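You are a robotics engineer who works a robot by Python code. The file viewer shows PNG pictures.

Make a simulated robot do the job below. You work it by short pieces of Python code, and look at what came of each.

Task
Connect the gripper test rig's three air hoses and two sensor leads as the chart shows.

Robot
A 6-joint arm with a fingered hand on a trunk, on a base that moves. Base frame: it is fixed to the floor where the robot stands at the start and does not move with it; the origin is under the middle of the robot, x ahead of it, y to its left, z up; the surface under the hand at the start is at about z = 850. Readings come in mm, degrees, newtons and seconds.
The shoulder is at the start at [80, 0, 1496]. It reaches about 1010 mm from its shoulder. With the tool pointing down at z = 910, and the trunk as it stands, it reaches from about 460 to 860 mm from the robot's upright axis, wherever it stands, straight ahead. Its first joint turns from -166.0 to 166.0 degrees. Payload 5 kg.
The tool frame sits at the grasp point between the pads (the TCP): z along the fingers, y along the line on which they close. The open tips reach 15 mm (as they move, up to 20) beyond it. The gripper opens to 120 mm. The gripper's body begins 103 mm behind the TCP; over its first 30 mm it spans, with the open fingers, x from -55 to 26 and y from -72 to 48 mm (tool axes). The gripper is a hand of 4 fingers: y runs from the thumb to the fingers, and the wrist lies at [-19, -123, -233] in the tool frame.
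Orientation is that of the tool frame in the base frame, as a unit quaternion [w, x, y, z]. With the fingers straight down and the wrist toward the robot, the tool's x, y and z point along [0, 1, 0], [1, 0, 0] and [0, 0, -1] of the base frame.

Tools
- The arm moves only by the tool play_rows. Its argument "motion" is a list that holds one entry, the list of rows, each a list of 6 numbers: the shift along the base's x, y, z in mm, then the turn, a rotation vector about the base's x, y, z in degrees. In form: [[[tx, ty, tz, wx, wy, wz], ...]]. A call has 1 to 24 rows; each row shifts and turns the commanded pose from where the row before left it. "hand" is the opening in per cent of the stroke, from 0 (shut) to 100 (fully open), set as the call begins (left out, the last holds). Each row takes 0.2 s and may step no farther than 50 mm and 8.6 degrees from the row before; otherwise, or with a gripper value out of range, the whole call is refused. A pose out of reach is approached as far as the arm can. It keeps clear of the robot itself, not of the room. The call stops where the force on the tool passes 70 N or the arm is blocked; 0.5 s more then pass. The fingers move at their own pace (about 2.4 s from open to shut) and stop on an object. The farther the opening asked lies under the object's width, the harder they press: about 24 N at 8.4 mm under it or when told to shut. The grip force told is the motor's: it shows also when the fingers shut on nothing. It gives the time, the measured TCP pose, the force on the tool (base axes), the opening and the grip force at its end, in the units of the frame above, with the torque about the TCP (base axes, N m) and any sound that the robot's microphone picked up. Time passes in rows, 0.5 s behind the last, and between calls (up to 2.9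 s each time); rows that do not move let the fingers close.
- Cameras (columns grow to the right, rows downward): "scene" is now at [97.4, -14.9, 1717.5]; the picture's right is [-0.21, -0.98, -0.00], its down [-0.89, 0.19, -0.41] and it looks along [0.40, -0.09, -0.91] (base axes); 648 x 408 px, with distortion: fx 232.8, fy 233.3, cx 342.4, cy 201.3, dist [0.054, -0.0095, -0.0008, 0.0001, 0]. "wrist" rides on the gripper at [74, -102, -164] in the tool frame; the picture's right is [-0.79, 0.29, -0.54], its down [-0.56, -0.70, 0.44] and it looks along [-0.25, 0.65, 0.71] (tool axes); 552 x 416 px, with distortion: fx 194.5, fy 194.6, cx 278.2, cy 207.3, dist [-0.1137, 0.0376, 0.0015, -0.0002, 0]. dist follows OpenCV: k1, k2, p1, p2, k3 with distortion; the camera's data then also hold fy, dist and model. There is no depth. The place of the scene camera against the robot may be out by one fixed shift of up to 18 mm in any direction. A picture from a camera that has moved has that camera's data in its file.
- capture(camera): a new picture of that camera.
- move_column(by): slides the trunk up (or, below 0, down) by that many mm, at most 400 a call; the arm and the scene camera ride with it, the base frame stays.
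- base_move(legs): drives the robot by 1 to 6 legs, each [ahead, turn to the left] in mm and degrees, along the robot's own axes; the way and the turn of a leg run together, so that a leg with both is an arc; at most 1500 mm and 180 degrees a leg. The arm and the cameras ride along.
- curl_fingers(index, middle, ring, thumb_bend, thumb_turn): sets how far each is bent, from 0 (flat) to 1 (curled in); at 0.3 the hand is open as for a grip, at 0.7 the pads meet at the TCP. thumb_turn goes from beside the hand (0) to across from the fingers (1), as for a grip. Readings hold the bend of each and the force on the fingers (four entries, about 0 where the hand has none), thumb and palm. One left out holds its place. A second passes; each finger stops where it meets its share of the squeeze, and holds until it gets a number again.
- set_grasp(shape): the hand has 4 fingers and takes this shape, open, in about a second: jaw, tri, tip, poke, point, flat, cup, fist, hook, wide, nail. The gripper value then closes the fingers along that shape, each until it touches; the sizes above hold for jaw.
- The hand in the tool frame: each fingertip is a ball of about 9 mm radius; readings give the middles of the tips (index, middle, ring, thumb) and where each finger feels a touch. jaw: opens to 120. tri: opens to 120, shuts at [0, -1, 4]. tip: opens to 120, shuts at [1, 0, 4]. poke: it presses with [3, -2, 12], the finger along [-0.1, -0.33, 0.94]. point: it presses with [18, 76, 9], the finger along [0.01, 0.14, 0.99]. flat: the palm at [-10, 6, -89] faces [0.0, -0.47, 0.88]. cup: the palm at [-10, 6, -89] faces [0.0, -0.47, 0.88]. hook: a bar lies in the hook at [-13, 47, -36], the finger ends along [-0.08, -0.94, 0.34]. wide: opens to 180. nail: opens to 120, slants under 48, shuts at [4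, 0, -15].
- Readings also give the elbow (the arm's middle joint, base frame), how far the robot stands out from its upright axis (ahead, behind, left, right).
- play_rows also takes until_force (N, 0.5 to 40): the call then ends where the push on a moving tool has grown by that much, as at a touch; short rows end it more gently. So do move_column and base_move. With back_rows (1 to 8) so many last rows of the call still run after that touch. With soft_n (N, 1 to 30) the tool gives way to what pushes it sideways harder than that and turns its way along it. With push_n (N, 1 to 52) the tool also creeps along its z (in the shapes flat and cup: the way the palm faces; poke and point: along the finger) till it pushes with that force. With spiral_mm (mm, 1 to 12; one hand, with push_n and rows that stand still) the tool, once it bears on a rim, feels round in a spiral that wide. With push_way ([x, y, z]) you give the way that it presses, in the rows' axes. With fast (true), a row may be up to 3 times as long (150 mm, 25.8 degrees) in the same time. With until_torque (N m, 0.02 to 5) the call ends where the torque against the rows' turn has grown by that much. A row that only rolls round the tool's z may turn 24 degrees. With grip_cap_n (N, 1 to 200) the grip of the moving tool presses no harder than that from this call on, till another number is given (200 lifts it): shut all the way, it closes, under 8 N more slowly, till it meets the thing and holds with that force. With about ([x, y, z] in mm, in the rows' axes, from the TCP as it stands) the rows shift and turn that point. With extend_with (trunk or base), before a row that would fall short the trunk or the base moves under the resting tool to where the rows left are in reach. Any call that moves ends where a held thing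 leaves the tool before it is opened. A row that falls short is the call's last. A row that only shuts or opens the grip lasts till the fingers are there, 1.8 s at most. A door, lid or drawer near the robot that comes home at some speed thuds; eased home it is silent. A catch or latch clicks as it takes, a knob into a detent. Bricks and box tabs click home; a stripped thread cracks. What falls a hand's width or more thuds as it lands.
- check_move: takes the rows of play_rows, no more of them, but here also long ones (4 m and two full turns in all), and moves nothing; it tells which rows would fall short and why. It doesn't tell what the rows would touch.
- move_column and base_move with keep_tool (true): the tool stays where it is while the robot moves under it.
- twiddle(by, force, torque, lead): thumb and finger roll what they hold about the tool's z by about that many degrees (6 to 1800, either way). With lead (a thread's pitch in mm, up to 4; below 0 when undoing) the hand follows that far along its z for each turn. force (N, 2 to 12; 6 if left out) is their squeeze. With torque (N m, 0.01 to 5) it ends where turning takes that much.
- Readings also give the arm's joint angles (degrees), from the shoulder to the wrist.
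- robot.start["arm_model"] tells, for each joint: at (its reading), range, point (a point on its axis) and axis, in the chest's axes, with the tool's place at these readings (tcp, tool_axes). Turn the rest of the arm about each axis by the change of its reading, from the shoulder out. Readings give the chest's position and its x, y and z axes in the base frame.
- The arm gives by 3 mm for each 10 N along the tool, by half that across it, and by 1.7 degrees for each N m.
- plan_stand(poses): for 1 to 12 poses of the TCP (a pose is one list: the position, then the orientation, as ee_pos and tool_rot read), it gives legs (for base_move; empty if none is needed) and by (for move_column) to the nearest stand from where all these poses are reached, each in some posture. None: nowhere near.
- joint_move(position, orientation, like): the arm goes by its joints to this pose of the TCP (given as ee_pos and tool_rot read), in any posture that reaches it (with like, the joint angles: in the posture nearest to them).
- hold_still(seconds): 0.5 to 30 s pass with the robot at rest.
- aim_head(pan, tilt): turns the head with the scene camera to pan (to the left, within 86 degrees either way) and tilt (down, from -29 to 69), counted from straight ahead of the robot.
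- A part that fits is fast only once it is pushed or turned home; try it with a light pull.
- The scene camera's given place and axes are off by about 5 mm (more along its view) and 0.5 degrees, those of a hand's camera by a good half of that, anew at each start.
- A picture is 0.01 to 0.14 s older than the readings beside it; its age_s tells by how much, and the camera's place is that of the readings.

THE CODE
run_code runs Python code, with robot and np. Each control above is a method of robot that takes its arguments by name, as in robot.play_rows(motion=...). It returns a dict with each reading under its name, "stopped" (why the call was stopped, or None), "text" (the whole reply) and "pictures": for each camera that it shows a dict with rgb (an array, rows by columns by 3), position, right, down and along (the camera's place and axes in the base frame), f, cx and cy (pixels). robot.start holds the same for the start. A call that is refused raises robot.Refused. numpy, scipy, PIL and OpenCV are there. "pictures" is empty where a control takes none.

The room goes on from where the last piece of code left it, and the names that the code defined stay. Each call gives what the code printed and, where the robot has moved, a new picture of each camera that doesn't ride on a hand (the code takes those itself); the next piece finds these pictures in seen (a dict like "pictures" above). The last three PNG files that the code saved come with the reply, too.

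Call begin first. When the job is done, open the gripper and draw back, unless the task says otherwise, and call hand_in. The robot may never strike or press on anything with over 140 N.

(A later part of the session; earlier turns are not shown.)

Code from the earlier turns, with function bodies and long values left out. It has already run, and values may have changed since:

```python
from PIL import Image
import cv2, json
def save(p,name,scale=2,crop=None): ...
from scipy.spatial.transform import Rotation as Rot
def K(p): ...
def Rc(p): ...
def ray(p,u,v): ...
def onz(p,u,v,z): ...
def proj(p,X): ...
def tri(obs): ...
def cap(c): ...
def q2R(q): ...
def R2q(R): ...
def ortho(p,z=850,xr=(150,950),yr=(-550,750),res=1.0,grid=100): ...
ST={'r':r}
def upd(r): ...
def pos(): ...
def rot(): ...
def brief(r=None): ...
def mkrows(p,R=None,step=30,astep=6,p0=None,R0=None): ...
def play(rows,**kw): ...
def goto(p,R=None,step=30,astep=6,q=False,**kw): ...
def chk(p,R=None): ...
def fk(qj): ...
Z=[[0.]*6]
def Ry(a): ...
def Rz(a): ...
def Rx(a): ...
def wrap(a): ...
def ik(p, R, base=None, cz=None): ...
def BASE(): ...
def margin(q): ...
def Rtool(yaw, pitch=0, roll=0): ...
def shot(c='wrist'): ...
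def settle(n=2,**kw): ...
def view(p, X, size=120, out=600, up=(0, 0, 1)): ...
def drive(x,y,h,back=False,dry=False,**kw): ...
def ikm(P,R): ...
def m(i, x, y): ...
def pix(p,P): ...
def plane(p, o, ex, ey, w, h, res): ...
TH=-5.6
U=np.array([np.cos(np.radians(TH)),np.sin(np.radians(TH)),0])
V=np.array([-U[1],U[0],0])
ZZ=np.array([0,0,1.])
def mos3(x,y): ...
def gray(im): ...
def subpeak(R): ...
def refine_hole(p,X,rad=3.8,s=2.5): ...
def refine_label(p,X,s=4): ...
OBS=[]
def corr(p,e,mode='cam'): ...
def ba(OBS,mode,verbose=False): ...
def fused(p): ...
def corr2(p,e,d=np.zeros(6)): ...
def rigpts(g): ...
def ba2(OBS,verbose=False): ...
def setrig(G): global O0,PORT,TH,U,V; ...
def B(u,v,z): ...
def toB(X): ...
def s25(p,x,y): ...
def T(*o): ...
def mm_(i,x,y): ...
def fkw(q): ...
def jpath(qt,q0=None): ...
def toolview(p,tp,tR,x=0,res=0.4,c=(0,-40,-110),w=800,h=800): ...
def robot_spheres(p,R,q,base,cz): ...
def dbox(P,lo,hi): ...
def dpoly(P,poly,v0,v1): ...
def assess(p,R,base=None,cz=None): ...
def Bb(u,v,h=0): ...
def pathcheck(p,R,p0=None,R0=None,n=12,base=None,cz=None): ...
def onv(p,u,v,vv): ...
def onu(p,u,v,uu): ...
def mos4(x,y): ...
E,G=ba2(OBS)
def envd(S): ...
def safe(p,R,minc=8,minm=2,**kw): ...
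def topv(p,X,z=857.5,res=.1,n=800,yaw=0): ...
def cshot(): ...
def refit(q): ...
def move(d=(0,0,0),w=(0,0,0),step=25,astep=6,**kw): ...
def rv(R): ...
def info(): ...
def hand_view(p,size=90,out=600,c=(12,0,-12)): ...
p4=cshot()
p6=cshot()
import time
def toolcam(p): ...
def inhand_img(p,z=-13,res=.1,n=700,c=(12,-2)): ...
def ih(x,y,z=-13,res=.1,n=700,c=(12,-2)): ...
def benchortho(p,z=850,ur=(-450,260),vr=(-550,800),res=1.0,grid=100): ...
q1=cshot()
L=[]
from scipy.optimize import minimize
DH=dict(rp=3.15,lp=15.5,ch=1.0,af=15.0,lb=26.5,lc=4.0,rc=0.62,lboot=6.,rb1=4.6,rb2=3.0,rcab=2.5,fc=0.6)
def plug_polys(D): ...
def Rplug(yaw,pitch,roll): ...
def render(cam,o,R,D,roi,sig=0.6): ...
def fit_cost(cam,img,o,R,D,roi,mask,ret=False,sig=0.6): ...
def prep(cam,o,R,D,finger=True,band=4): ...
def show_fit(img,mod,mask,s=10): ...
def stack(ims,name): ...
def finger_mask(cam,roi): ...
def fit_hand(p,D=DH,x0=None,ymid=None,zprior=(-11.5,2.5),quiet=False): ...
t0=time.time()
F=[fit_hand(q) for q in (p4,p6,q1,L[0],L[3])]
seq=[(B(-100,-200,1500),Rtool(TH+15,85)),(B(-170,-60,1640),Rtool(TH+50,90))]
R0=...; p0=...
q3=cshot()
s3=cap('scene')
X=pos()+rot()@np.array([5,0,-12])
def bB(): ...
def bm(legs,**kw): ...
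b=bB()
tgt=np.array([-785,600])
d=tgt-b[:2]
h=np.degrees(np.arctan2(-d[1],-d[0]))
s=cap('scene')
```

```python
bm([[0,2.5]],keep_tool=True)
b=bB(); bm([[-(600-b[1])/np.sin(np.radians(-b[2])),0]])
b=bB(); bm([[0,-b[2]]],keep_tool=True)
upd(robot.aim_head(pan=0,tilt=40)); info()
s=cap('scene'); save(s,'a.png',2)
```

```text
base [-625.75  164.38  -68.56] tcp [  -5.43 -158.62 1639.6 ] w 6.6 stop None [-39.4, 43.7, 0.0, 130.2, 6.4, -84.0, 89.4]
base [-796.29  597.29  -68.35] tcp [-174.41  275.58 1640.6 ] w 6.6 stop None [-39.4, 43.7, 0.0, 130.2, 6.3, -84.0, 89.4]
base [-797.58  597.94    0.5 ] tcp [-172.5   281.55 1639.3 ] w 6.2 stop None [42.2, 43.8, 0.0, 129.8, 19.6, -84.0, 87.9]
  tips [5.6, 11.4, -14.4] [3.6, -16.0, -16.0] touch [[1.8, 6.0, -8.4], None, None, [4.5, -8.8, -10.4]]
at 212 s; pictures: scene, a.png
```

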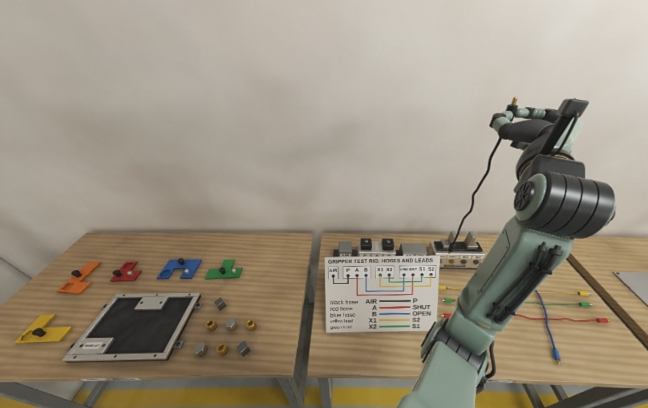

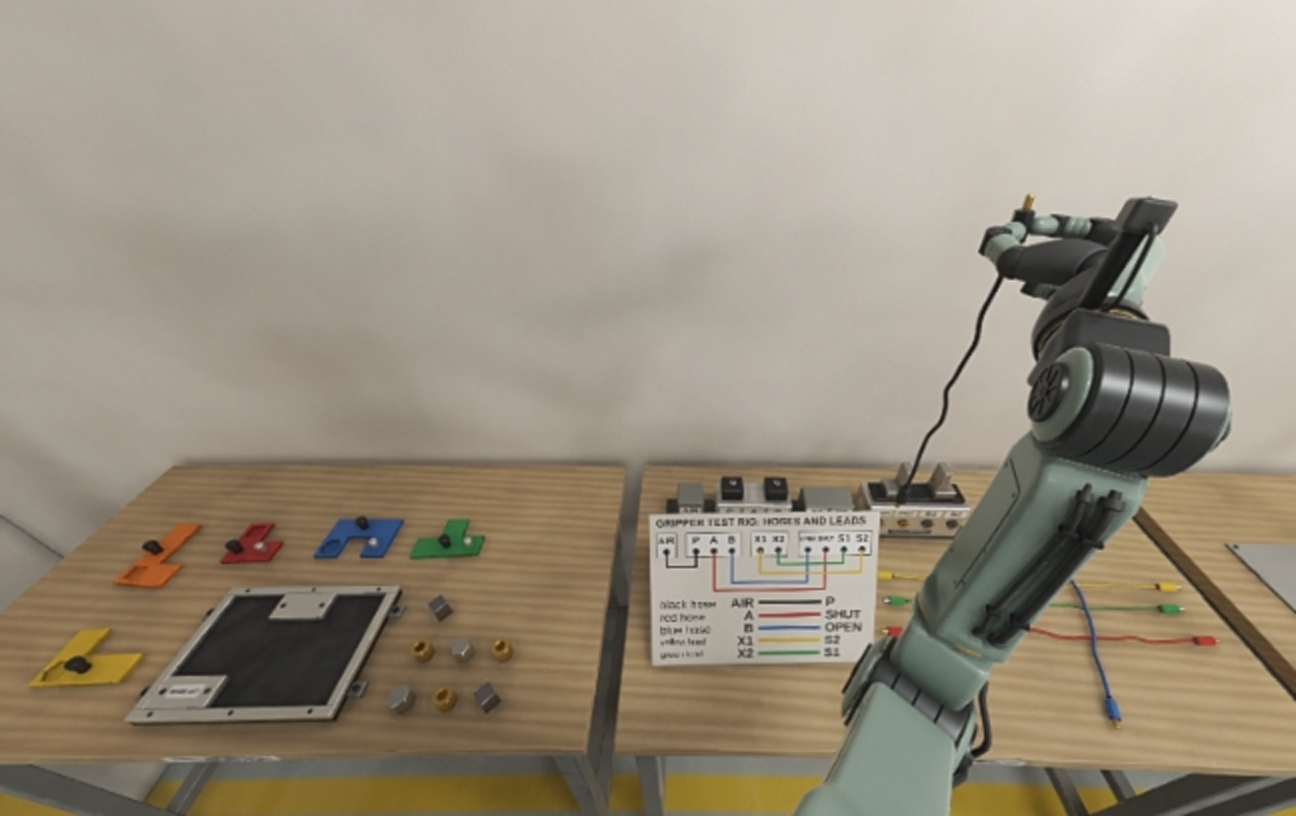

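```python
d=ray(s,450,252); o=s['position']; P=pos(); t=((P-o)[:2]@d[:2])/(d[:2]@d[:2]); print('free end',toB(o+d*t),toB(P))
print('chart TL',toB(onz(s,324.5,257,1113)),'TR',toB(onz(s,439.3,256,1113)))
def ins_pose(tipB,tip_t,a_t,roll,mis=0,ymis=0):
    # tool pose which puts the tip at tipB with the plug along +u (mis>0: pointing down by that much)
    a=np.array(a_t,float)/np.linalg.norm(a_t); ax=np.cross(a,[1,0,0]); Ra=Rot.from_rotvec(ax/np.linalg.norm(ax)*np.arccos(a[0])).as_matrix() if np.linalg.norm(ax)>1e-6 else np.eye(3)
    R=Rz(TH+ymis)@Ry(mis)@Rx(roll)@np.diag([1.,-1,-1])@Ra
    return np.array(tipB,float)-R@np.array(tip_t,float),R
tip_t=np.array([33,-3.5,-5]);a_t=np.array([.99,.02,.13])
for bu in (-797,-755):
  for roll in (-15,-8,0,28):
    for cz in (1440,1480,1520,1556):
        a=assess(*ins_pose(PORT['AIR']-U*8,tip_t,a_t,roll),Bb(bu,598),cz); a2=assess(*ins_pose(PORT['AIR']+U*15,tip_t,a_t,roll),Bb(bu,598),cz)
        if a and a2: print(bu,roll,cz,np.round(a[0]).astype(int),int(min(a[1],a2[1])),a[2]['chart'],a[2]['gusset'],a2[2]['rig'])
```

```text
free end [-188.64  258.71 1208.76] [-172.65  281.13 1639.2 ]
chart TL [-141.52  668.1  1113.  ] TR [-132.11  249.73 1113.  ]
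-797 -8 1440 [-13  43   0  44 -45 -91 105] 24 (11.0, 25) (21.0, 16) (12.0, 8)
-797 0 1440 [-10  41   0  51 -38 -91 101] 23 (-14.0, 25) (21.0, 16) (12.0, 8)
-797 0 1480 [-10  42   0  42 -38 -85 106] 23 (-11.0, 25) (21.0, 16) (12.0, 8)
-797 28 1440 [  0  38   0  60  -9 -92  92] 23 (-10.0, 21) (27.0, 14) (12.0, 8)
-797 28 1480 [  0  39   0  53  -9 -85  93] 29 (-10.0, 21) (27.0, 14) (12.0, 8)
-797 28 1520 [  0  40   0  44  -9 -77  94] 27 (-10.0, 21) (27.0, 14) (12.0, 8)
-755 -15 1440 [-16  35   0  55 -52 -96 103] 19 (26.0, 26) (23.0, 16) (12.0, 8)
-755 -15 1480 [-16  37   0  45 -52 -91 110] 24 (27.0, 26) (23.0, 16) (12.0, 8)
-755 -8 1440 [-14  34   0  60 -46 -96 100] 18 (9.0, 26) (21.0, 16) (12.0, 8)
-755 -8 1480 [-14  35   0  52 -45 -91 106] 23 (10.0, 25) (21.0, 16) (12.0, 8)
-755 -8 1520 [-14  37   0  41 -46 -85 112] 23 (10.0, 25) (21.0, 16) (12.0, 8)
-755 0 1440 [-11  33   0  66 -38 -97  97] 18 (-16.0, 25) (21.0, 16) (12.0, 8)
-755 0 1480 [-11  33   0  59 -38 -91 102] 23 (-14.0, 25) (21.0, 16) (12.0, 8)
-755 0 1520 [-11  34   0  49 -38 -85 106] 29 (-11.0, 25) (21.0, 16) (12.0, 8)
-755 28 1440 [  0  31   0  73  -9 -97  91] 17 (-10.0, 21) (27.0, 14) (12.0, 8)
-755 28 1480 [  0  31   0  67  -9 -91  92] 23 (-10.0, 21) (27.0, 14) (12.0, 8)
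-755 28 1520 [  0  31   0  60  -9 -84  93] 30 (-10.0, 21) (27.0, 14) (12.0, 8)
-755 28 1556 [  0  32   0  52  -9 -78  94] 37 (-10.0, 21) (27.0, 14) (12.0, 8)
at 212 s; pictures: none, as the robot has not moved
```

```python
bm([[38,0]])
seq=[(B(-20,600,1620),Rtool(TH+15,88)),(B(10,950,1550),Rtool(TH+20,80)),(B(10,950,1295),Rtool(TH+15,55))]
p0,R0=pos(),rot()
for p_,R in seq: print(pathcheck(p_,R,p0,R0)); p0,R0=p_,R
for p_,R in seq: safe(p_,R,step=15,astep=4)
upd(robot.aim_head(pan=15,tilt=40)); upd(robot.hold_still(seconds=3)); brief(); info()
s=cap('scene'); save(s,'a.png',2)
```

```text
base [-759.05  598.29    0.49] tcp [-133.84  281.61 1639.7 ] w 6.0 stop None [42.2, 43.8, 0.0, 129.8, 19.6, -84.0, 87.9]
(12, 4, [-8, 43, 0, 127, -31, -82, 94], {})
(20, 4, [-42, 50, 0, 92, -60, -79, 116], {})
(27, 2, [-42, 43, 0, 76, -57, -87, 123], {})
t 234.1 pos [730.7, 997.8, 1290.9] q [-0.033, 0.886, 0.067, 0.458] F [-0.3, 0.6, 0.5] T [-0.02, -0.04, 0.0] w 6.5 gf 24.2 ff [24.7, 0.1, 0.0, 0.1, 23.0, 0.0] stop None
    ['mean force: [0.01, -0.06, -0.53]', 'touch: [[1.4, 5.2, -7.8], -, -, [3.7, -9.4, -12.1]]']
  tips [4.5, 10.6, -14.3] [4.6, -16.2, -16.0] touch [[1.4, 5.2, -7.8], None, None, [3.7, -9.4, -12.1]]
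at 234 s; pictures: scene, a.png
```

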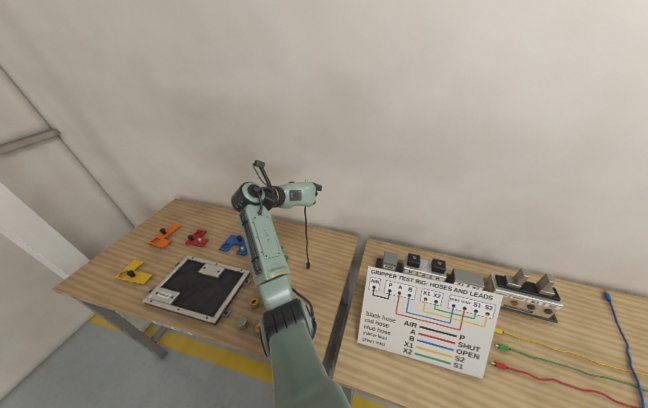

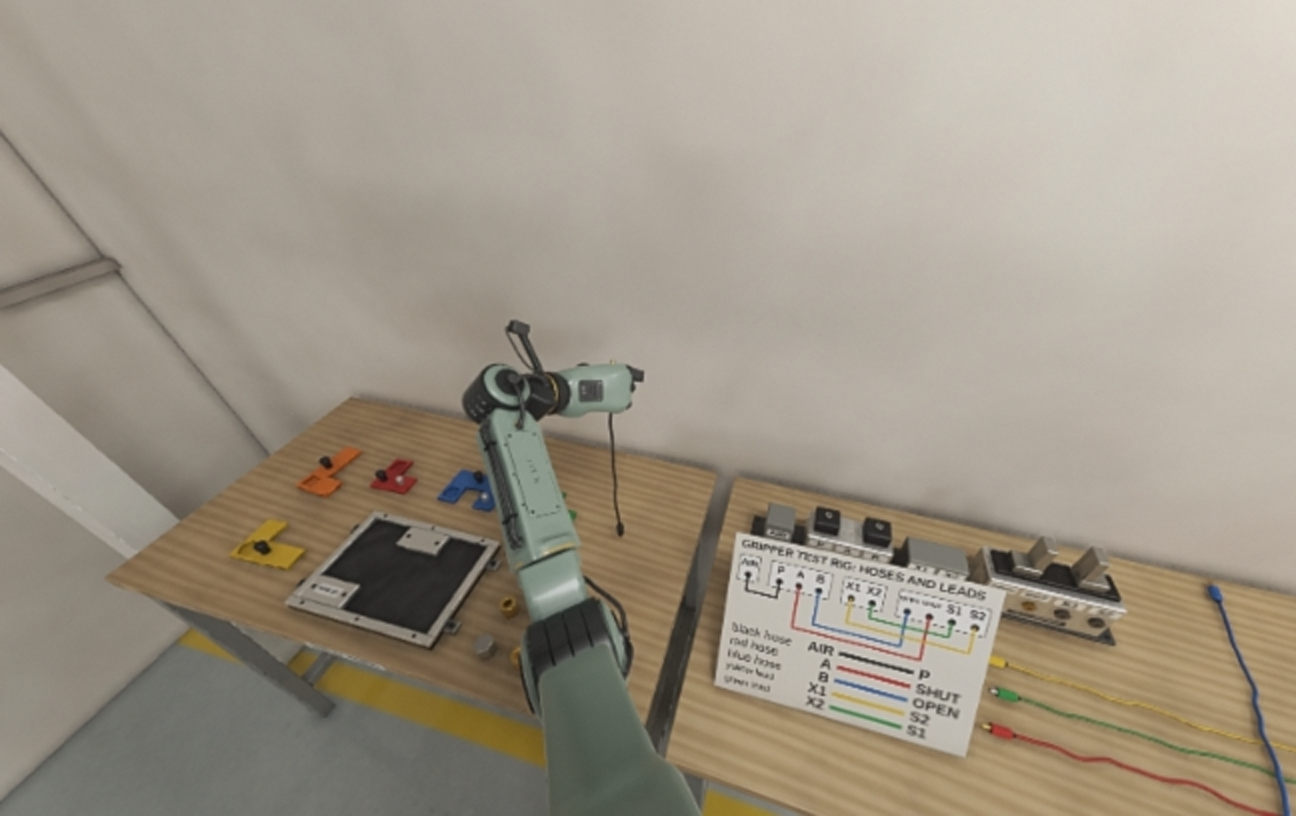

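```python
seq=[(B(5,900,1235),Rtool(TH+12,45)),(B(-10,790,1130),Rtool(TH+8,25)),(B(-45,690,1040),Rtool(TH+2,8))]
p0,R0=pos(),rot()
for p_,R in seq: print(pathcheck(p_,R,p0,R0)); p0,R0=p_,R
for p_,R in seq: safe(p_,R,step=12,astep=4)
settle(); brief(); info()
s=cap('scene'); save(s,'a.png',3,(200,150,480,380))
q4=cshot(); save(q4,'b.png',2)
```

```text
(23, 0, [-38, 41, 0, 75, -52, -92, 118], {})
(16, 0, [-28, 38, 0, 72, -44, -98, 108], {})
(13, 1, [-20, 37, 0, 63, -38, -102, 103], {'chart': (11.0, 15)})
t 244.8 pos [647.2, 750.9, 1040.3] q [0.001, 0.997, -0.041, 0.069] F [0.8, -0.9, 0.2] T [-0.03, -0.01, 0.0] w 6.5 gf 23.9 ff [24.2, 0.0, 0.0, 0.0, 23.4, 0.0] stop None
    ['mean force: [0.27, 0.16, 0.11]', 'touch: [[1.8, 5.3, -7.5], -, -, [3.8, -9.6, -11.0]]', "joints allow a turn about the tool's z of: [40.0, -220.0]"]
  tips [5.8, 11.2, -13.9] [3.0, -15.4, -15.5] touch [[1.8, 5.3, -7.5], None, None, [3.8, -9.6, -11.0]]
at 245 s; pictures: scene, a.png, b.png
```

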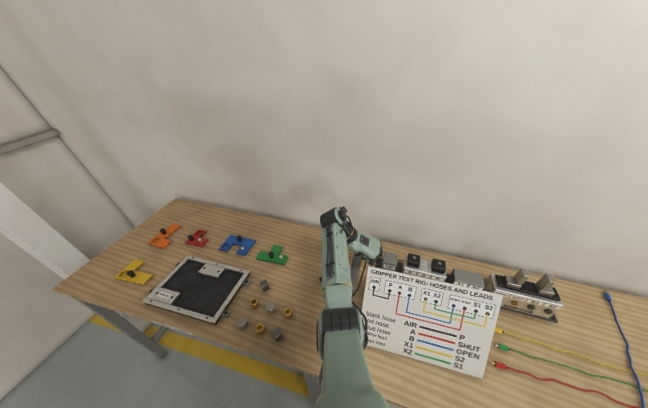

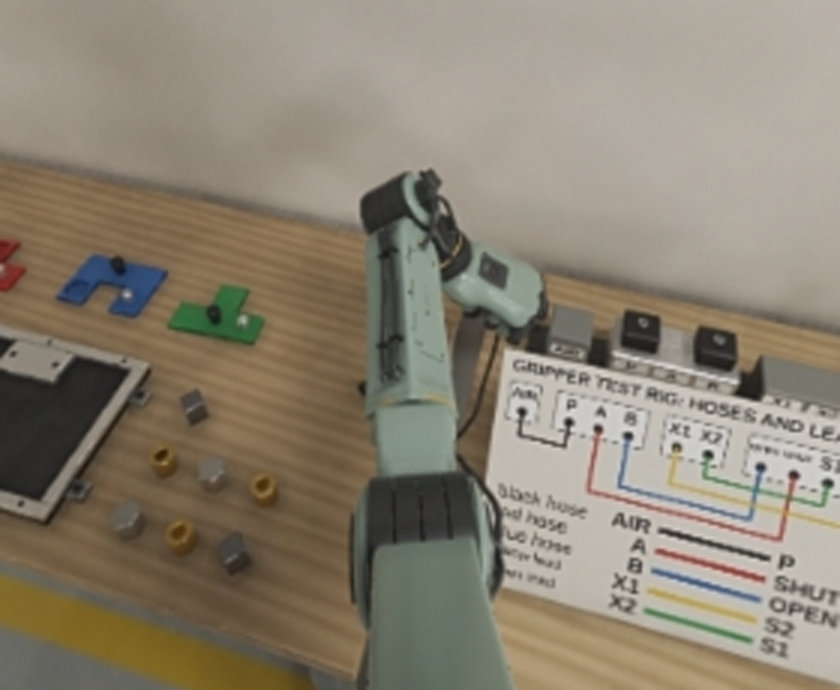

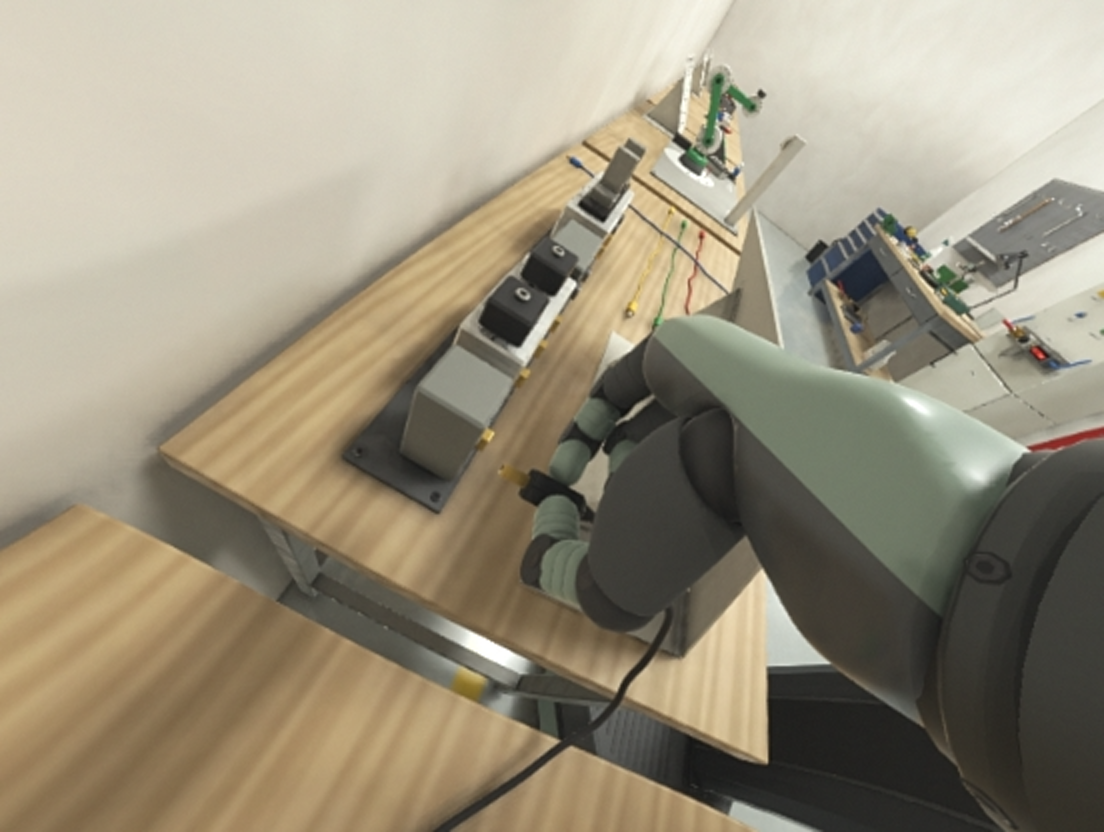

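```python
f4=fit_hand(q4); stack([f4['im']],'c.png')
def cz(): return ST['r']['chest position'][2]
def tcp_for(u,v,z,roll,f=None,mis=0,ymis=0):
    return ins_pose(B(u,v,z),tip_t,a_t,roll,mis,ymis)
P1,R1=tcp_for(-14,690,1010,-14,mis=3)
P2,R2=tcp_for(-14,640,935,-14,mis=3)
print(pathcheck(P1,R1),cz()); print(pathcheck(P2,R2,P1-[0,0,70],R1,cz=cz()-70))
```

```text
tip [33.2  -3.79 -5.21] pinch [ 2.41 -3.43 -8.52] yaw -0.7 pitch-up -6.1 roll -5 cost 304 prof [20, 6, -1, 8] ymid -2.1
(13, 3, [-23, 46, 0, 34, -48, -97, 114], {'chart': (11.0, 15)}) 1554.4
(18, 0, [-19, 40, 0, 43, -50, -96, 109], {'chart': (31.0, 17), 'gusset': (32.0, 12), 'rig': (40.0, 7), 'neigh': (20.0, 1)})
at 245 s; pictures: c.png
```

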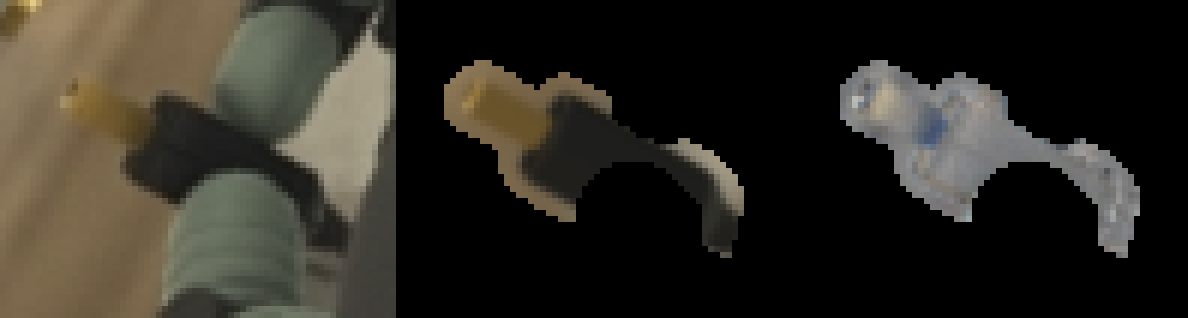

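```python
tip_t=f4['tip'];a_t=f4['a']
P1,R1=tcp_for(-14,690,1010,-14,mis=3); P2,R2=tcp_for(-14,640,935,-14,mis=3)
safe(P1,R1,step=10,astep=3); upd(robot.move_column(by=-70)); brief()
q5=cshot()
safe(P2,R2,step=8,astep=3); settle(); brief()
q6=cshot()
P3,R3=tcp_for(-24,610,912,-14,mis=4); print(pathcheck(P3,R3))
safe(P3,R3,step=6,astep=3); settle(); brief(); info()
q7=cshot(); save(q7,'a.png',2)
Image.fromarray(np.hstack([view(q,PORT['AIR']-U*10-V*15,160,650,up=U)['rgb'] for q in (q5,q6,q7)])).save('b.png')
```

```text
t 247.8 pos [643.4, 742.9, 934.1] q [0.125, 0.99, -0.053, 0.022] F [0.5, 0.4, -0.1] T [-0.01, -0.02, -0.02] w 6.6 gf 24.1 ff [23.7, 0.1, 0.0, 0.0, 23.1, 0.0] stop None
    ['touch: [[1.8, 5.8, -8.0], -, -, [2.9, -10.5, -11.9]]']
t 250.5 pos [636.2, 694.7, 929.7] q [0.123, 0.991, -0.058, 0.02] F [-0.8, -0.4, 0.8] T [0.0, -0.02, -0.02] w 6.6 gf 24.0 ff [23.5, 0.0, 0.0, 0.0, 23.2, 0.0] stop None
    ['mean force: [0.24, -0.06, -0.13]', 'touch: [[2.6, 5.4, -8.7], -, -, [3.1, -10.3, -12.2]]', "joints allow a turn about the tool's z of: [10.0, -200.0]"]
(17, 0, [-16, 40, 0, 40, -49, -95, 109], {'chart': (32.0, 17), 'gusset': (17.0, 12), 'rig': (42.0, 7), 'neigh': (56.0, 1)})
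t 252.8 pos [624.3, 664.1, 904.9] q [0.125, 0.991, -0.052, 0.011] F [0.3, -0.6, -0.1] T [-0.02, -0.02, -0.01] w 6.6 gf 23.8 ff [23.5, 0.1, 0.0, 0.1, 23.3, 0.0] stop None
    ['mean force: [-0.18, -0.38, -0.1]', 'touch: [[1.4, 5.0, -8.7], -, -, [3.1, -9.4, -11.7]]', "joints allow a turn about the tool's z of: [10.0, -200.0]"]
  tips [5.1, 11.4, -15.2] [4.3, -15.9, -15.3] touch [[1.4, 5.0, -8.7], None, None, [3.1, -9.4, -11.7]]
at 253 s; pictures: scene, a.png, b.png
```

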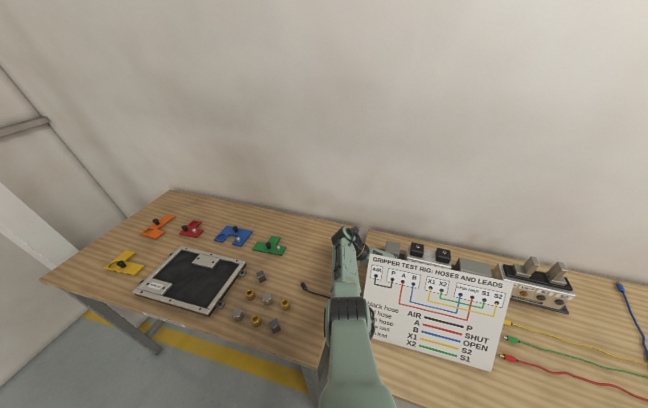

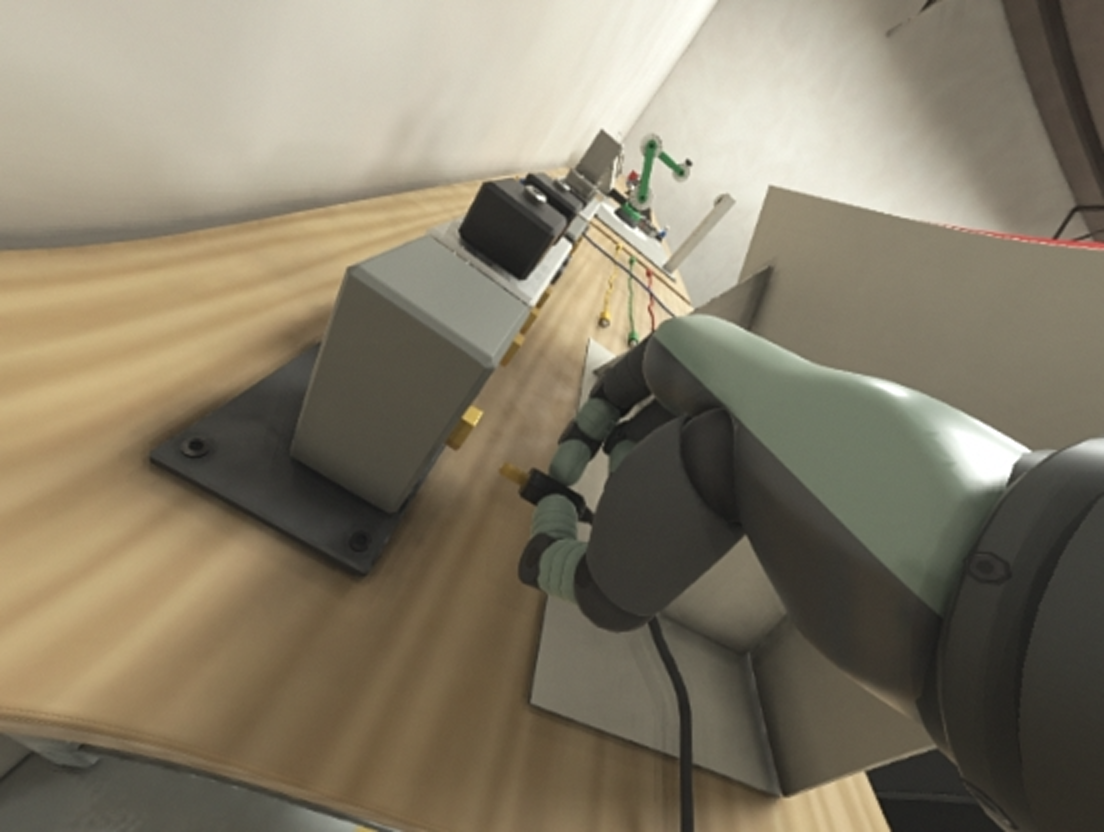

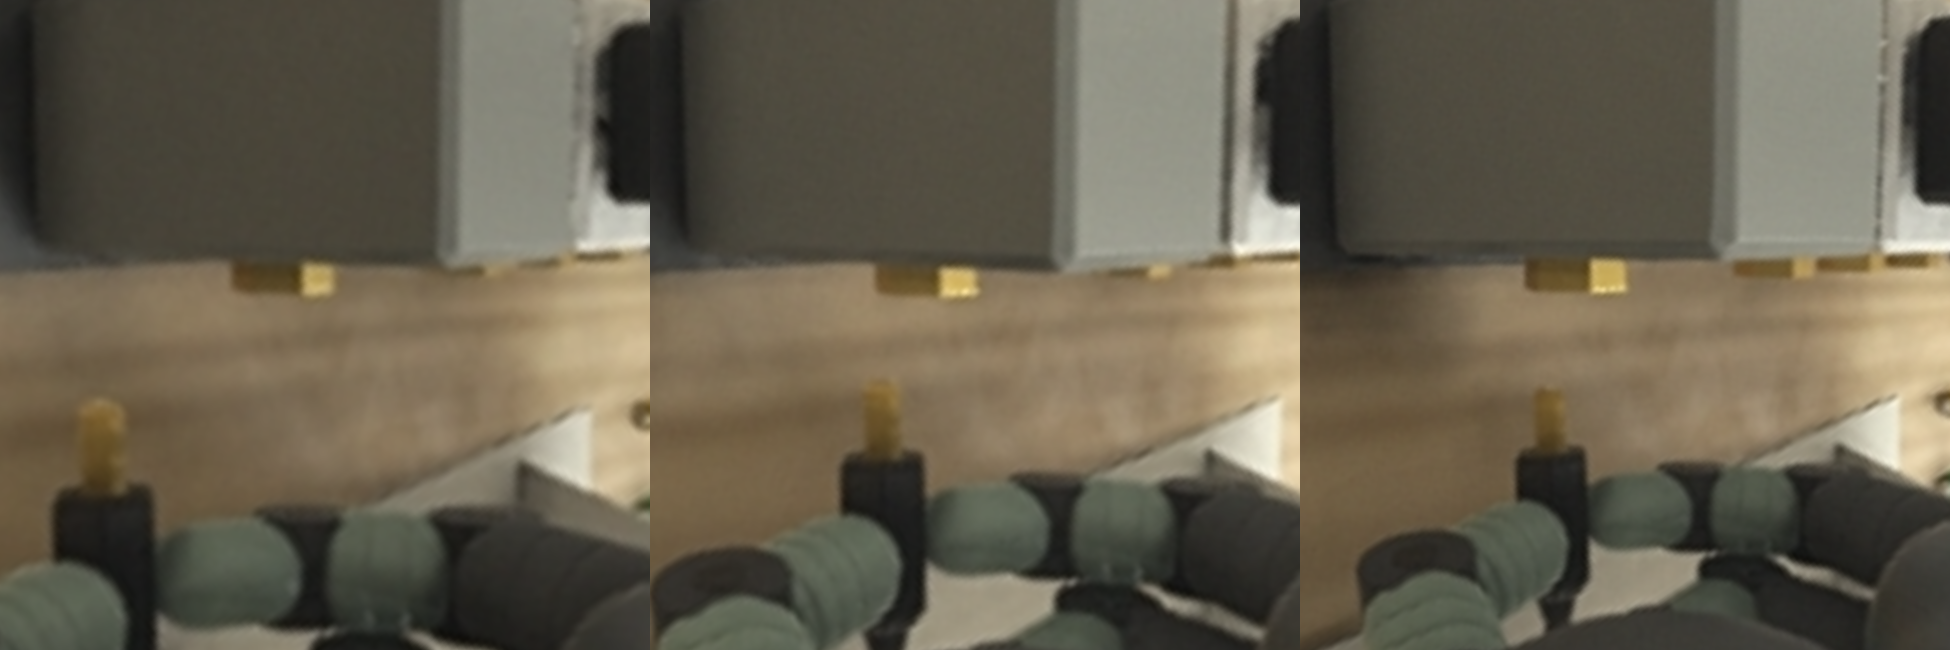

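```python
Xc=PORT['AIR']-U*10-V*15
for q,n,x,y,w in [(q5,'AIR',283,294,1),(q6,'AIR',277,296,1),(q7,'AIR',276.5,291,1),(q7,'P',475,277,.6)]:
    v=view(q,Xc,160,650,up=U); X=onz(v,x,y,G[2]); print(n,toB(X),toB(q['position'])); OBS.append(('h'+n,q['raw'],pix(q,X),w))
v4=view(q4,Xc,200,800,up=U); Image.fromarray(v4['rgb']).save('a.png')
E2,G2=ba2(OBS)
```

```text
AIR [ -1.47 597.49 909.97] [  17.9   822.3  1072.99]
AIR [ -1.87 597.41 909.97] [  17.56  771.57 1069.08]
AIR [ -0.95 597.5  909.97] [  10.64  741.66 1042.62]
P [ -0.76 506.23 909.97] [  10.64  741.66 1042.62]
rms 0.12079152808647414 
e [ 0.26 -2.31  0.28 -0.   -0.03 -0.07] sd [1.12 1.04 1.71 0.08 0.08 0.07] 
g [608.67  58.76 909.83  -6.67  54.93 254.77 397.28 597.38   7.89  30.85] sd [0.49 0.4  2.04 0.07 0.11 0.45 0.74 0.96 0.14 0.15]
{'blk': array([ 235.42, -111.66,  857.2 ]), 'blu': array([233.66, -29.05, 856.93])}
at 253 s; pictures: a.png
```

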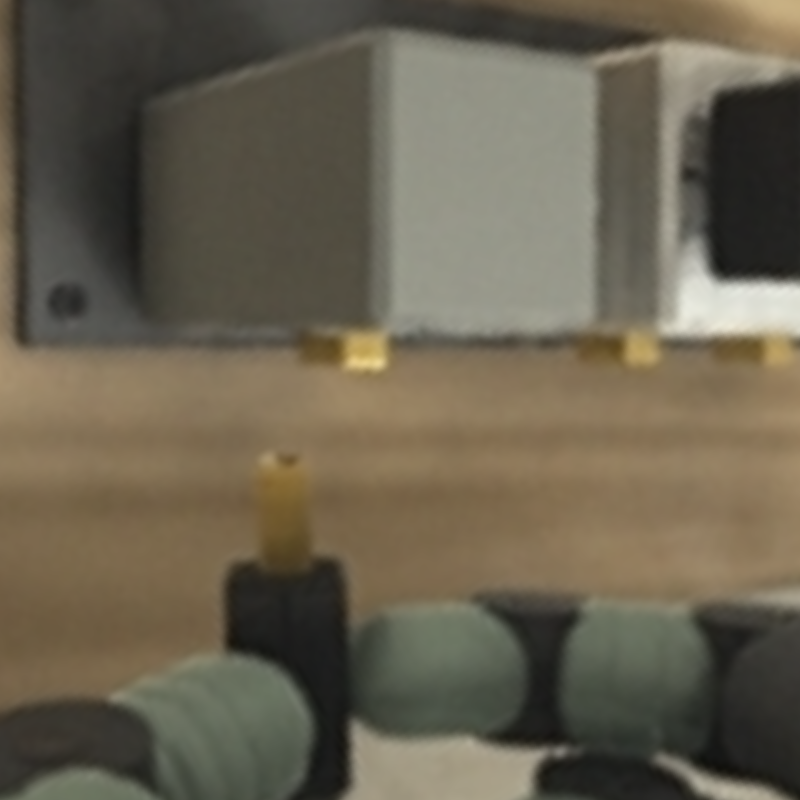

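```python
E,G=E2,G2; setrig(G)
def align(q,port,gap,roll,mis=0,dv=0,dz=0,check=True,step=4):
    P,R=ins_pose(PORT[port]-U*gap+V*dv+ZZ*dz,tip_t,a_t,roll,mis)
    c=pathcheck(P,R,n=4); print(c)
    if c[0]=='unreachable' or c[0]<2 or any(v[0]<4 for k,v in c[3].items()): raise RuntimeError('check')
    move(P-q['tp'],rv(R@q['tR'].T),step=step,astep=2,until_force=3); 
    if ST['r']['stopped']: brief(); raise RuntimeError('touch')
    settle()
def tipB(q): return toB(q['tp']+q['tR']@tip_t)
def portview(q,port,size=70,out=700):
    v=view(q,PORT[port]-U*8,size,out,up=U); im=np.clip(255*(v['rgb']/255.)**0.7,0,255).astype(np.uint8)
    for X,c in [(PORT[port],(0,255,0)),(q['tp']+q['tR']@tip_t,(255,0,0))]:
        x,y=pix(v,X); cv2.drawMarker(im,(int(round(x)),int(round(y))),c,cv2.MARKER_CROSS,14,1)
    return im,v
f7=fit_hand(q7,x0=f4['x']); q7=cshot()
tip_t=(f4['tip']+f7['tip'])/2; a_t=(f4['a']+f7['a'])/2
align(q7,'AIR',6,-14,mis=1); brief()
q8=cshot(); print(tipB(q8)); im,v8=portview(q8,'AIR'); Image.fromarray(im).save('a.png')
```

```text
tip [33.45 -1.97 -2.45] pinch [ 2.28 -3.67 -8.24] yaw 3.1 pitch-up -10.5 roll -4 cost 274 prof [54, 11, 4, 16] ymid -2.2
(20, 1, [-15, 38, 0, 43, -51, -90, 110], {'chart': (28.0, 26), 'gusset': (18.0, 14), 'rig': (33.0, 8), 'table': (56.0, 1)})
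t 254.7 pos [638.5, 653.4, 903.8] q [0.123, 0.99, -0.038, 0.055] F [0.5, -0.3, 1.0] T [-0.04, 0.02, -0.02] w 6.6 gf 24.5 ff [23.4, 0.1, 0.0, 0.0, 23.2, 0.0] stop None
    ['mean force: [0.05, -0.24, -0.68]', 'touch: [[1.4, 5.1, -8.9], -, -, [3.0, -10.3, -11.6]]', "joints allow a turn about the tool's z of: [10.0, -200.0]"]
[ -6.31 599.35 911.13]
at 255 s; pictures: scene, a.png
```

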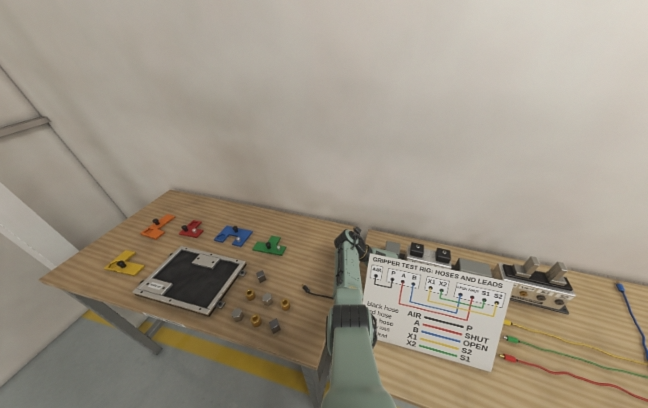

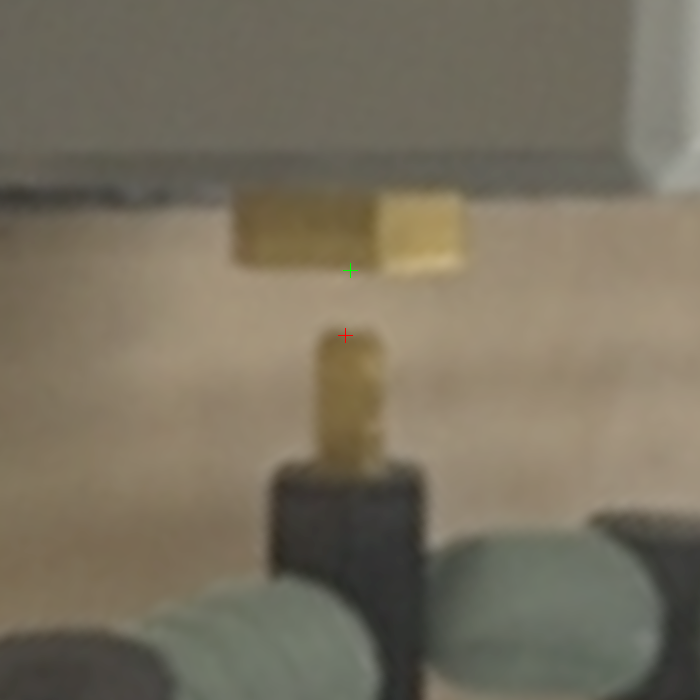

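```python
def fB(r=None):
    r=r or ST['r']; F=np.array(r.get('mean force',r['ft_force'])); return np.array([F@U,F@V,F[2]])
def st(tag=''):
    r=ST['r']; print(tag,'tip',toB(pos()+rot()@tip_t),'F',fB(),'T',r['wrist_torque'],'w',r['grip_width'],'ff',r['finger forces'][0],r['finger forces'][4],'touch',r.get('touch'),'stop',r['stopped'],[l for l in r['text'].split('\n') if 'sound' in l or 'heard' in l or 'felt' in l or 'spiral' in l])
move(-0.7*V-0.7*ZZ+U*3); st()
move(U*10,step=0.7,until_force=3); st(); print(ST['r']['text'])
q9=cshot(); im,v9=portview(q9,'AIR'); Image.fromarray(im).save('a.png')
```

```text
tip [ -2.48 598.66 908.2 ] F [0.46 0.36 0.  ] T [-0.03, -0.03, -0.01] w 6.6 ff 23.6 23.3 touch [[2.0, 5.1, -8.2], None, None, [3.2, -9.9, -12.7]] stop None []
 tip [  2.71 597.48 907.74] F [-1.25  0.36 -1.7 ] T [0.03, 0.02, -0.05] w 6.5 ff 24.1 24.3 touch [[3.4, 5.2, -8.1], None, None, [4.9, -9.6, -11.7]] stop stopped in row 11: the force on the tool changed by as much as was asked; the commanded pose now lies on the row's line, as far along as the tool got []
time_s: 257.9
ee_pos: [647.9, 650.2, 900.8]
tool_rot: [0.123, 0.99, -0.038, 0.055]
ft_force: [-1.2, 0.5, -1.7]
wrist_torque: [0.03, 0.02, -0.05]
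grip_width: 6.5
finger_force: 24.1
shape: nail
bend: [0.75, 1.0, 1.0, 0.48, 1.0]
finger forces: [24.1, 0.0, 0.0, 0.0, 24.3, 0.1]
fingertips: [[5.1, 11.4, -15.2], [-11.3, -1.9, -68.6], [-33.1, -5.1, -76.7], [4.3, -15.9, -15.3]]
touch: [[3.4, 5.2, -8.1], -, -, [4.9, -9.6, -11.7]]
joint angles: [-15.1, 40.6, 0.0, 37.7, -50.9, -87.9, 112.2]
elbow: [294.7, 778.8, 1202.1]
joints allow a turn about the tool's z of: [10.0, -190.0]
trunk travel left (down, up): [-764.0, 76.0]
robot x, y, heading: [-75.8, 742.7, -6.3]
stands out: [794.0, 296.0, 338.0, 338.0]
chest position: [-75.2, 740.8, 1484.0]
chest axes: [[0.994, -0.1096, -0.0001], [0.1096, 0.994, 0.0], [0.0001, 0.0, 1.0]]
head pan, tilt: [15.1, 40.0]
stopped in row 11: the force on the tool changed by as much as was asked; the commanded pose now lies on the row's line, as far along as the tool got
at 258 s; pictures: scene, a.png
```

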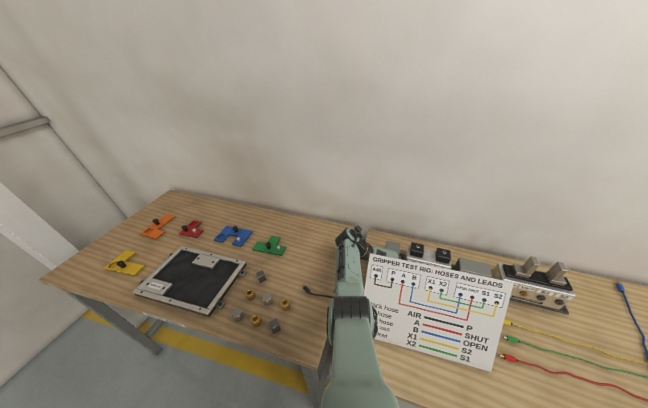

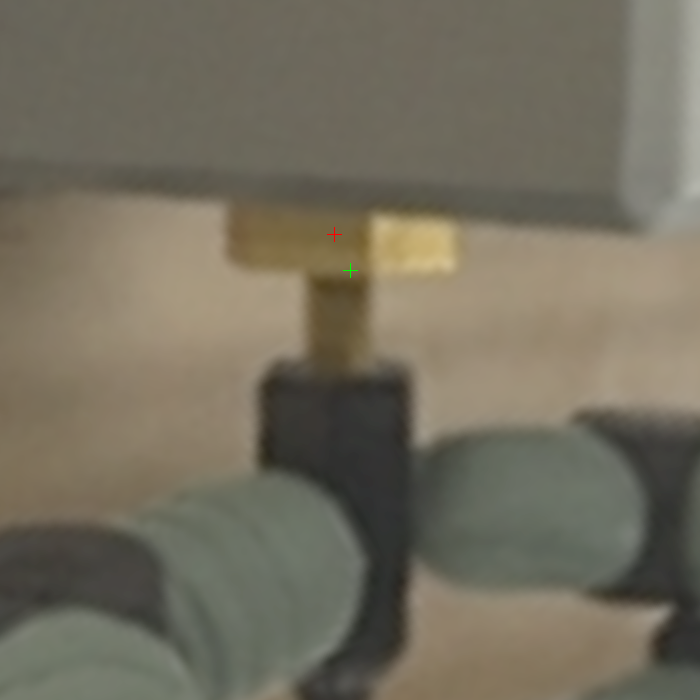

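```python
settle(4); st('rest')
for i in range(3):
    move(U*2,step=0.7,until_force=8); st('push'); stop=ST['r']['stopped']
    settle(3); st('   rest')
    if stop: break
q10=cshot(); im,v9=portview(q10,'AIR'); Image.fromarray(np.hstack([im,inhand_img(q10)])).save('a.png')
```

```text
rest tip [  2.7  597.54 907.94] F [-0.74  0.01 -1.37] T [-0.03, 0.05, -0.02] w 6.4 ff 23.6 24.7 touch [[3.3, 5.2, -7.9], None, None, [5.4, -9.6, -10.6]] stop None []
push tip [  2.81 597.5  908.04] F [-2.57 -0.4  -1.4 ] T [-0.06, 0.01, 0.0] w 6.4 ff 23.5 24.6 touch [[3.1, 5.3, -7.6], None, None, [5.6, -9.9, -11.9]] stop None []
   rest tip [  3.   598.29 909.2 ] F [-2.43  0.08 -2.05] T [-0.02, -0.01, 0.01] w 6.3 ff 23.1 25.5 touch [[1.9, 4.7, -8.3], None, None, [5.1, -10.2, -10.8]] stop None []
push tip [  6.85 598.92 909.09] F [-2.31  1.64 -1.4 ] T [-0.02, 0.02, 0.02] w 6.3 ff 23.4 25.3 touch [[2.0, 5.0, -7.8], None, None, [4.5, -9.5, -10.8]] stop None []
   rest tip [  6.89 598.74 909.14] F [-3.21  0.8  -2.21] T [-0.04, 0.05, 0.03] w 6.3 ff 23.0 25.5 touch [[2.5, 4.5, -8.3], None, None, [5.0, -9.3, -11.0]] stop None []
push tip [  6.72 599.25 908.59] F [-5.57  1.16 -1.6 ] T [-0.02, -0.05, 0.06] w 6.3 ff 23.5 25.0 touch [[1.0, 4.9, -8.3], None, None, [5.0, -9.9, -11.6]] stop None []
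   rest tip [  6.94 599.17 908.52] F [-5.61  1.19 -0.94] T [-0.04, -0.04, 0.04] w 6.3 ff 23.3 25.0 touch [[0.7, 5.1, -8.3], None, None, [4.8, -9.8, -11.5]] stop None []
at 264 s; pictures: scene, a.png
```

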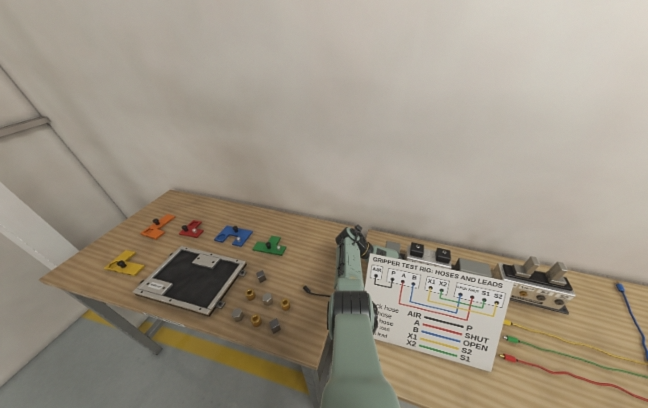

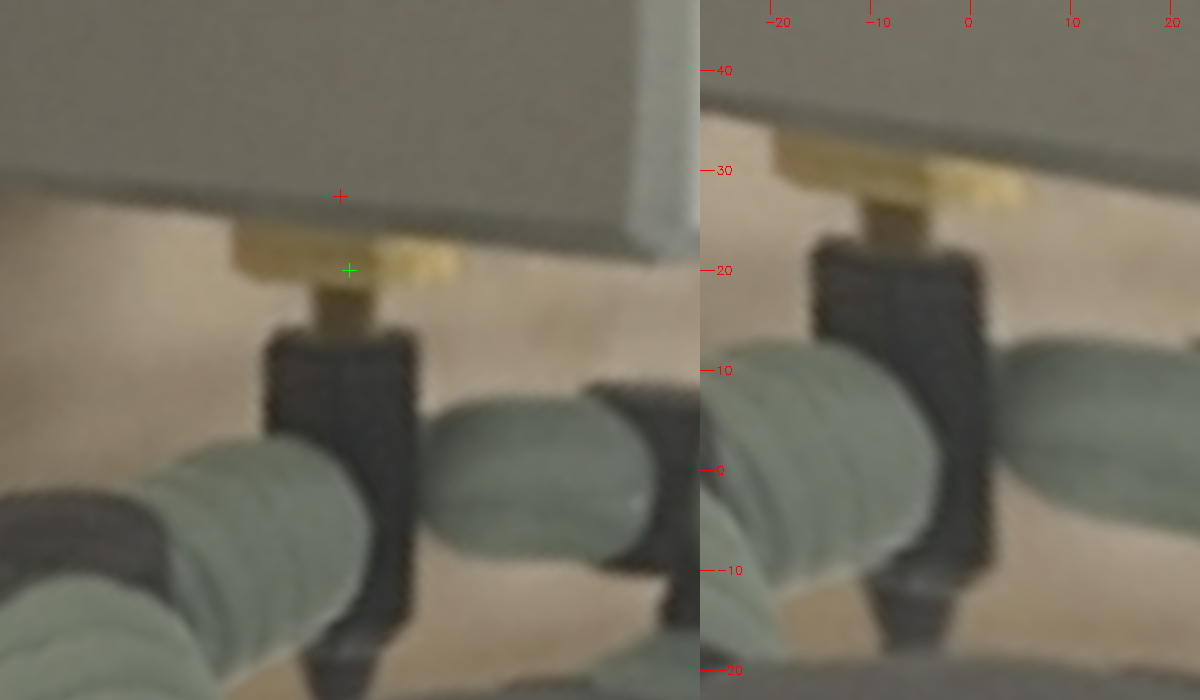

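```python
def extra():
    r=ST['r']; return [l for l in r['text'].split('\n') if not any(l.startswith(k) for k in ['time_s','ee_pos','tool_rot','ft_force','wrist_torque','grip_width','finger_force','shape','bend','finger forces','fingertips','joint angles','elbow','trunk travel','robot x','stands out','chest','head pan','touch','mean force','joints allow'])]
def st(tag=''):
    r=ST['r']; print(tag,'tip',toB(pos()+rot()@tip_t),'F',fB(),'w',r['grip_width'],'ff',r['finger forces'][0],r['finger forces'][4],'tch',[t for t in (r.get('touch') or []) if t],extra())
def push(d,lat=True,uf=8):
    F=fB(); l=np.clip(0.3*(F[1]*V+F[2]*ZZ),-0.6,0.6) if lat else 0
    rows=[list(map(float,np.r_[(U*d+l)/3,0,0,0]))]*3+Z*4
    play(rows,until_force=uf); st('push %.1f'%d)
for i in range(4):
    push(2)
    if ST['r']['stopped'] or fB()[0]<-13: break
q11=cshot(); im,v9=portview(q11,'AIR'); Image.fromarray(np.hstack([im,inhand_img(q11)])).save('a.png')
```

```text
push 2.0 tip [  8.15 598.21 909.29] F [-8.11  1.46 -0.26] w 6.3 ff 23.9 25.0 tch [[1.1, 4.8, -7.4], [5.1, -10.0, -11.1]] []
push 2.0 tip [ 10.91 598.6  907.88] F [-9.97 -0.87  0.76] w 6.3 ff 25.5 24.6 tch [[1.2, 5.6, -8.8], [2.0, -10.2, -10.0]] []
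push 2.0 tip [ 11.74 597.49 909.88] F [-12.57  -0.9    1.73] w 6.3 ff 25.4 24.9 tch [[1.2, 4.7, -8.6], [0.9, -10.5, -10.6]] []
push 2.0 tip [ 14.17 599.08 909.38] F [-9.37 -0.22  0.84] w 6.4 ff 24.7 25.3 tch [[1.7, 5.2, -8.7], [1.0, -9.3, -10.4]] ['heard: snap']
at 270 s; pictures: scene, a.png
```

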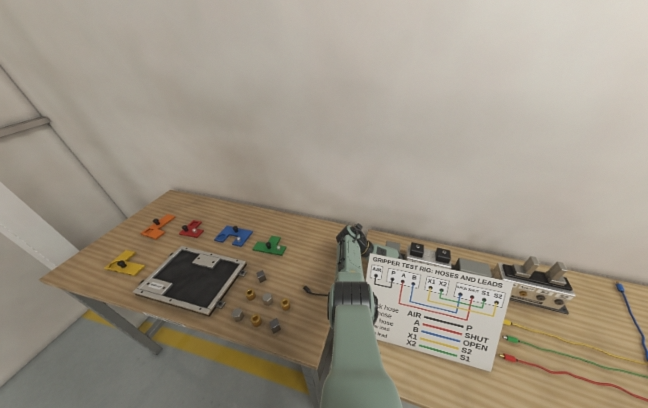

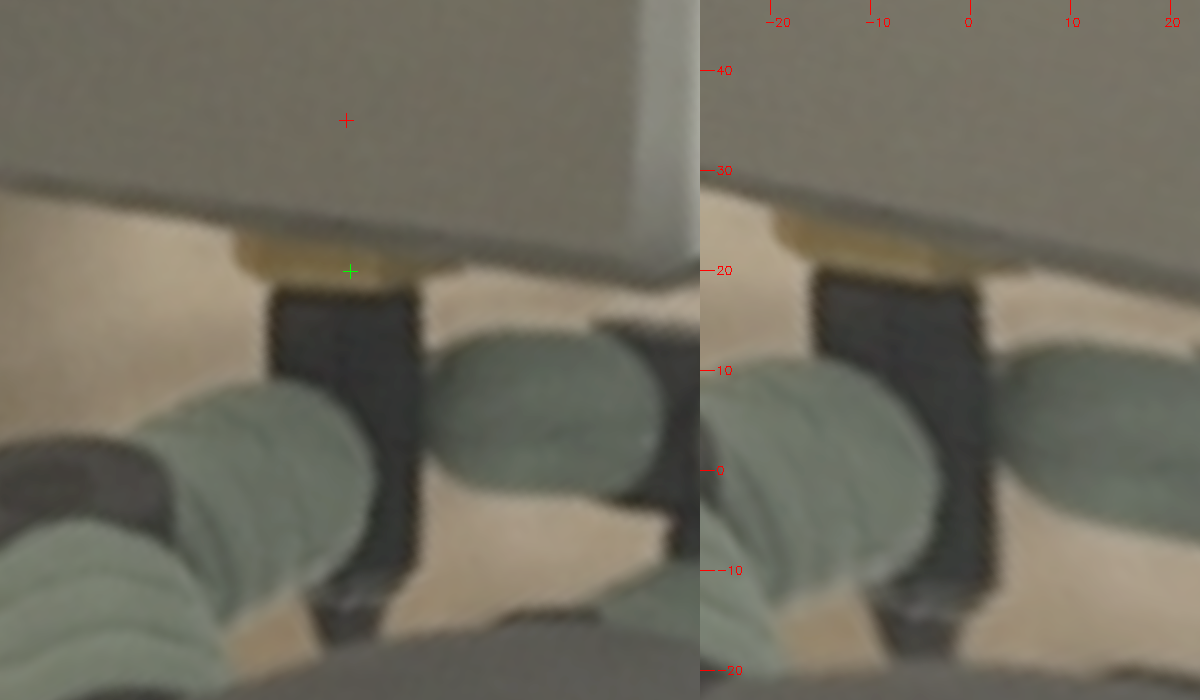

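```python
def pulltest(fmax=4.0):
    for i in range(8):
        push(-1.2 if fB()[0]>-4 else -2.0)
        if fB()[0]>fmax-1: break
pulltest()
q12=cshot(); im,_=portview(q12,'AIR'); Image.fromarray(im).save('a.png')
```

```text
push -2.0 tip [ 14.18 598.39 909.33] F [-4.64  0.7  -1.95] w 6.3 ff 22.6 25.8 tch [[2.1, 5.5, -9.5], [1.8, -10.1, -9.9]] []
push -2.0 tip [ 11.85 596.97 908.28] F [ 1.3   0.3  -0.69] w 6.3 ff 22.3 21.3 tch [[11.3, 4.7, -7.4], [8.1, -10.4, -9.6]] []
push -1.2 tip [ 11.49 597.34 908.15] F [ 0.12 -2.59 -1.03] w 6.2 ff 23.0 21.9 tch [[10.6, 5.4, -6.9], [7.3, -10.1, -8.3]] []
push -1.2 tip [ 11.33 597.73 908.91] F [ 2.43 -2.33 -1.04] w 6.2 ff 22.9 22.0 tch [[10.8, 5.0, -7.3], [7.2, -10.4, -7.7]] []
push -1.2 tip [ 11.14 597.58 908.7 ] F [ 4.23  0.14 -1.23] w 6.2 ff 22.2 22.4 tch [[10.7, 4.8, -7.0], [7.9, -10.1, -8.1]] []
at 278 s; pictures: scene, a.png
```

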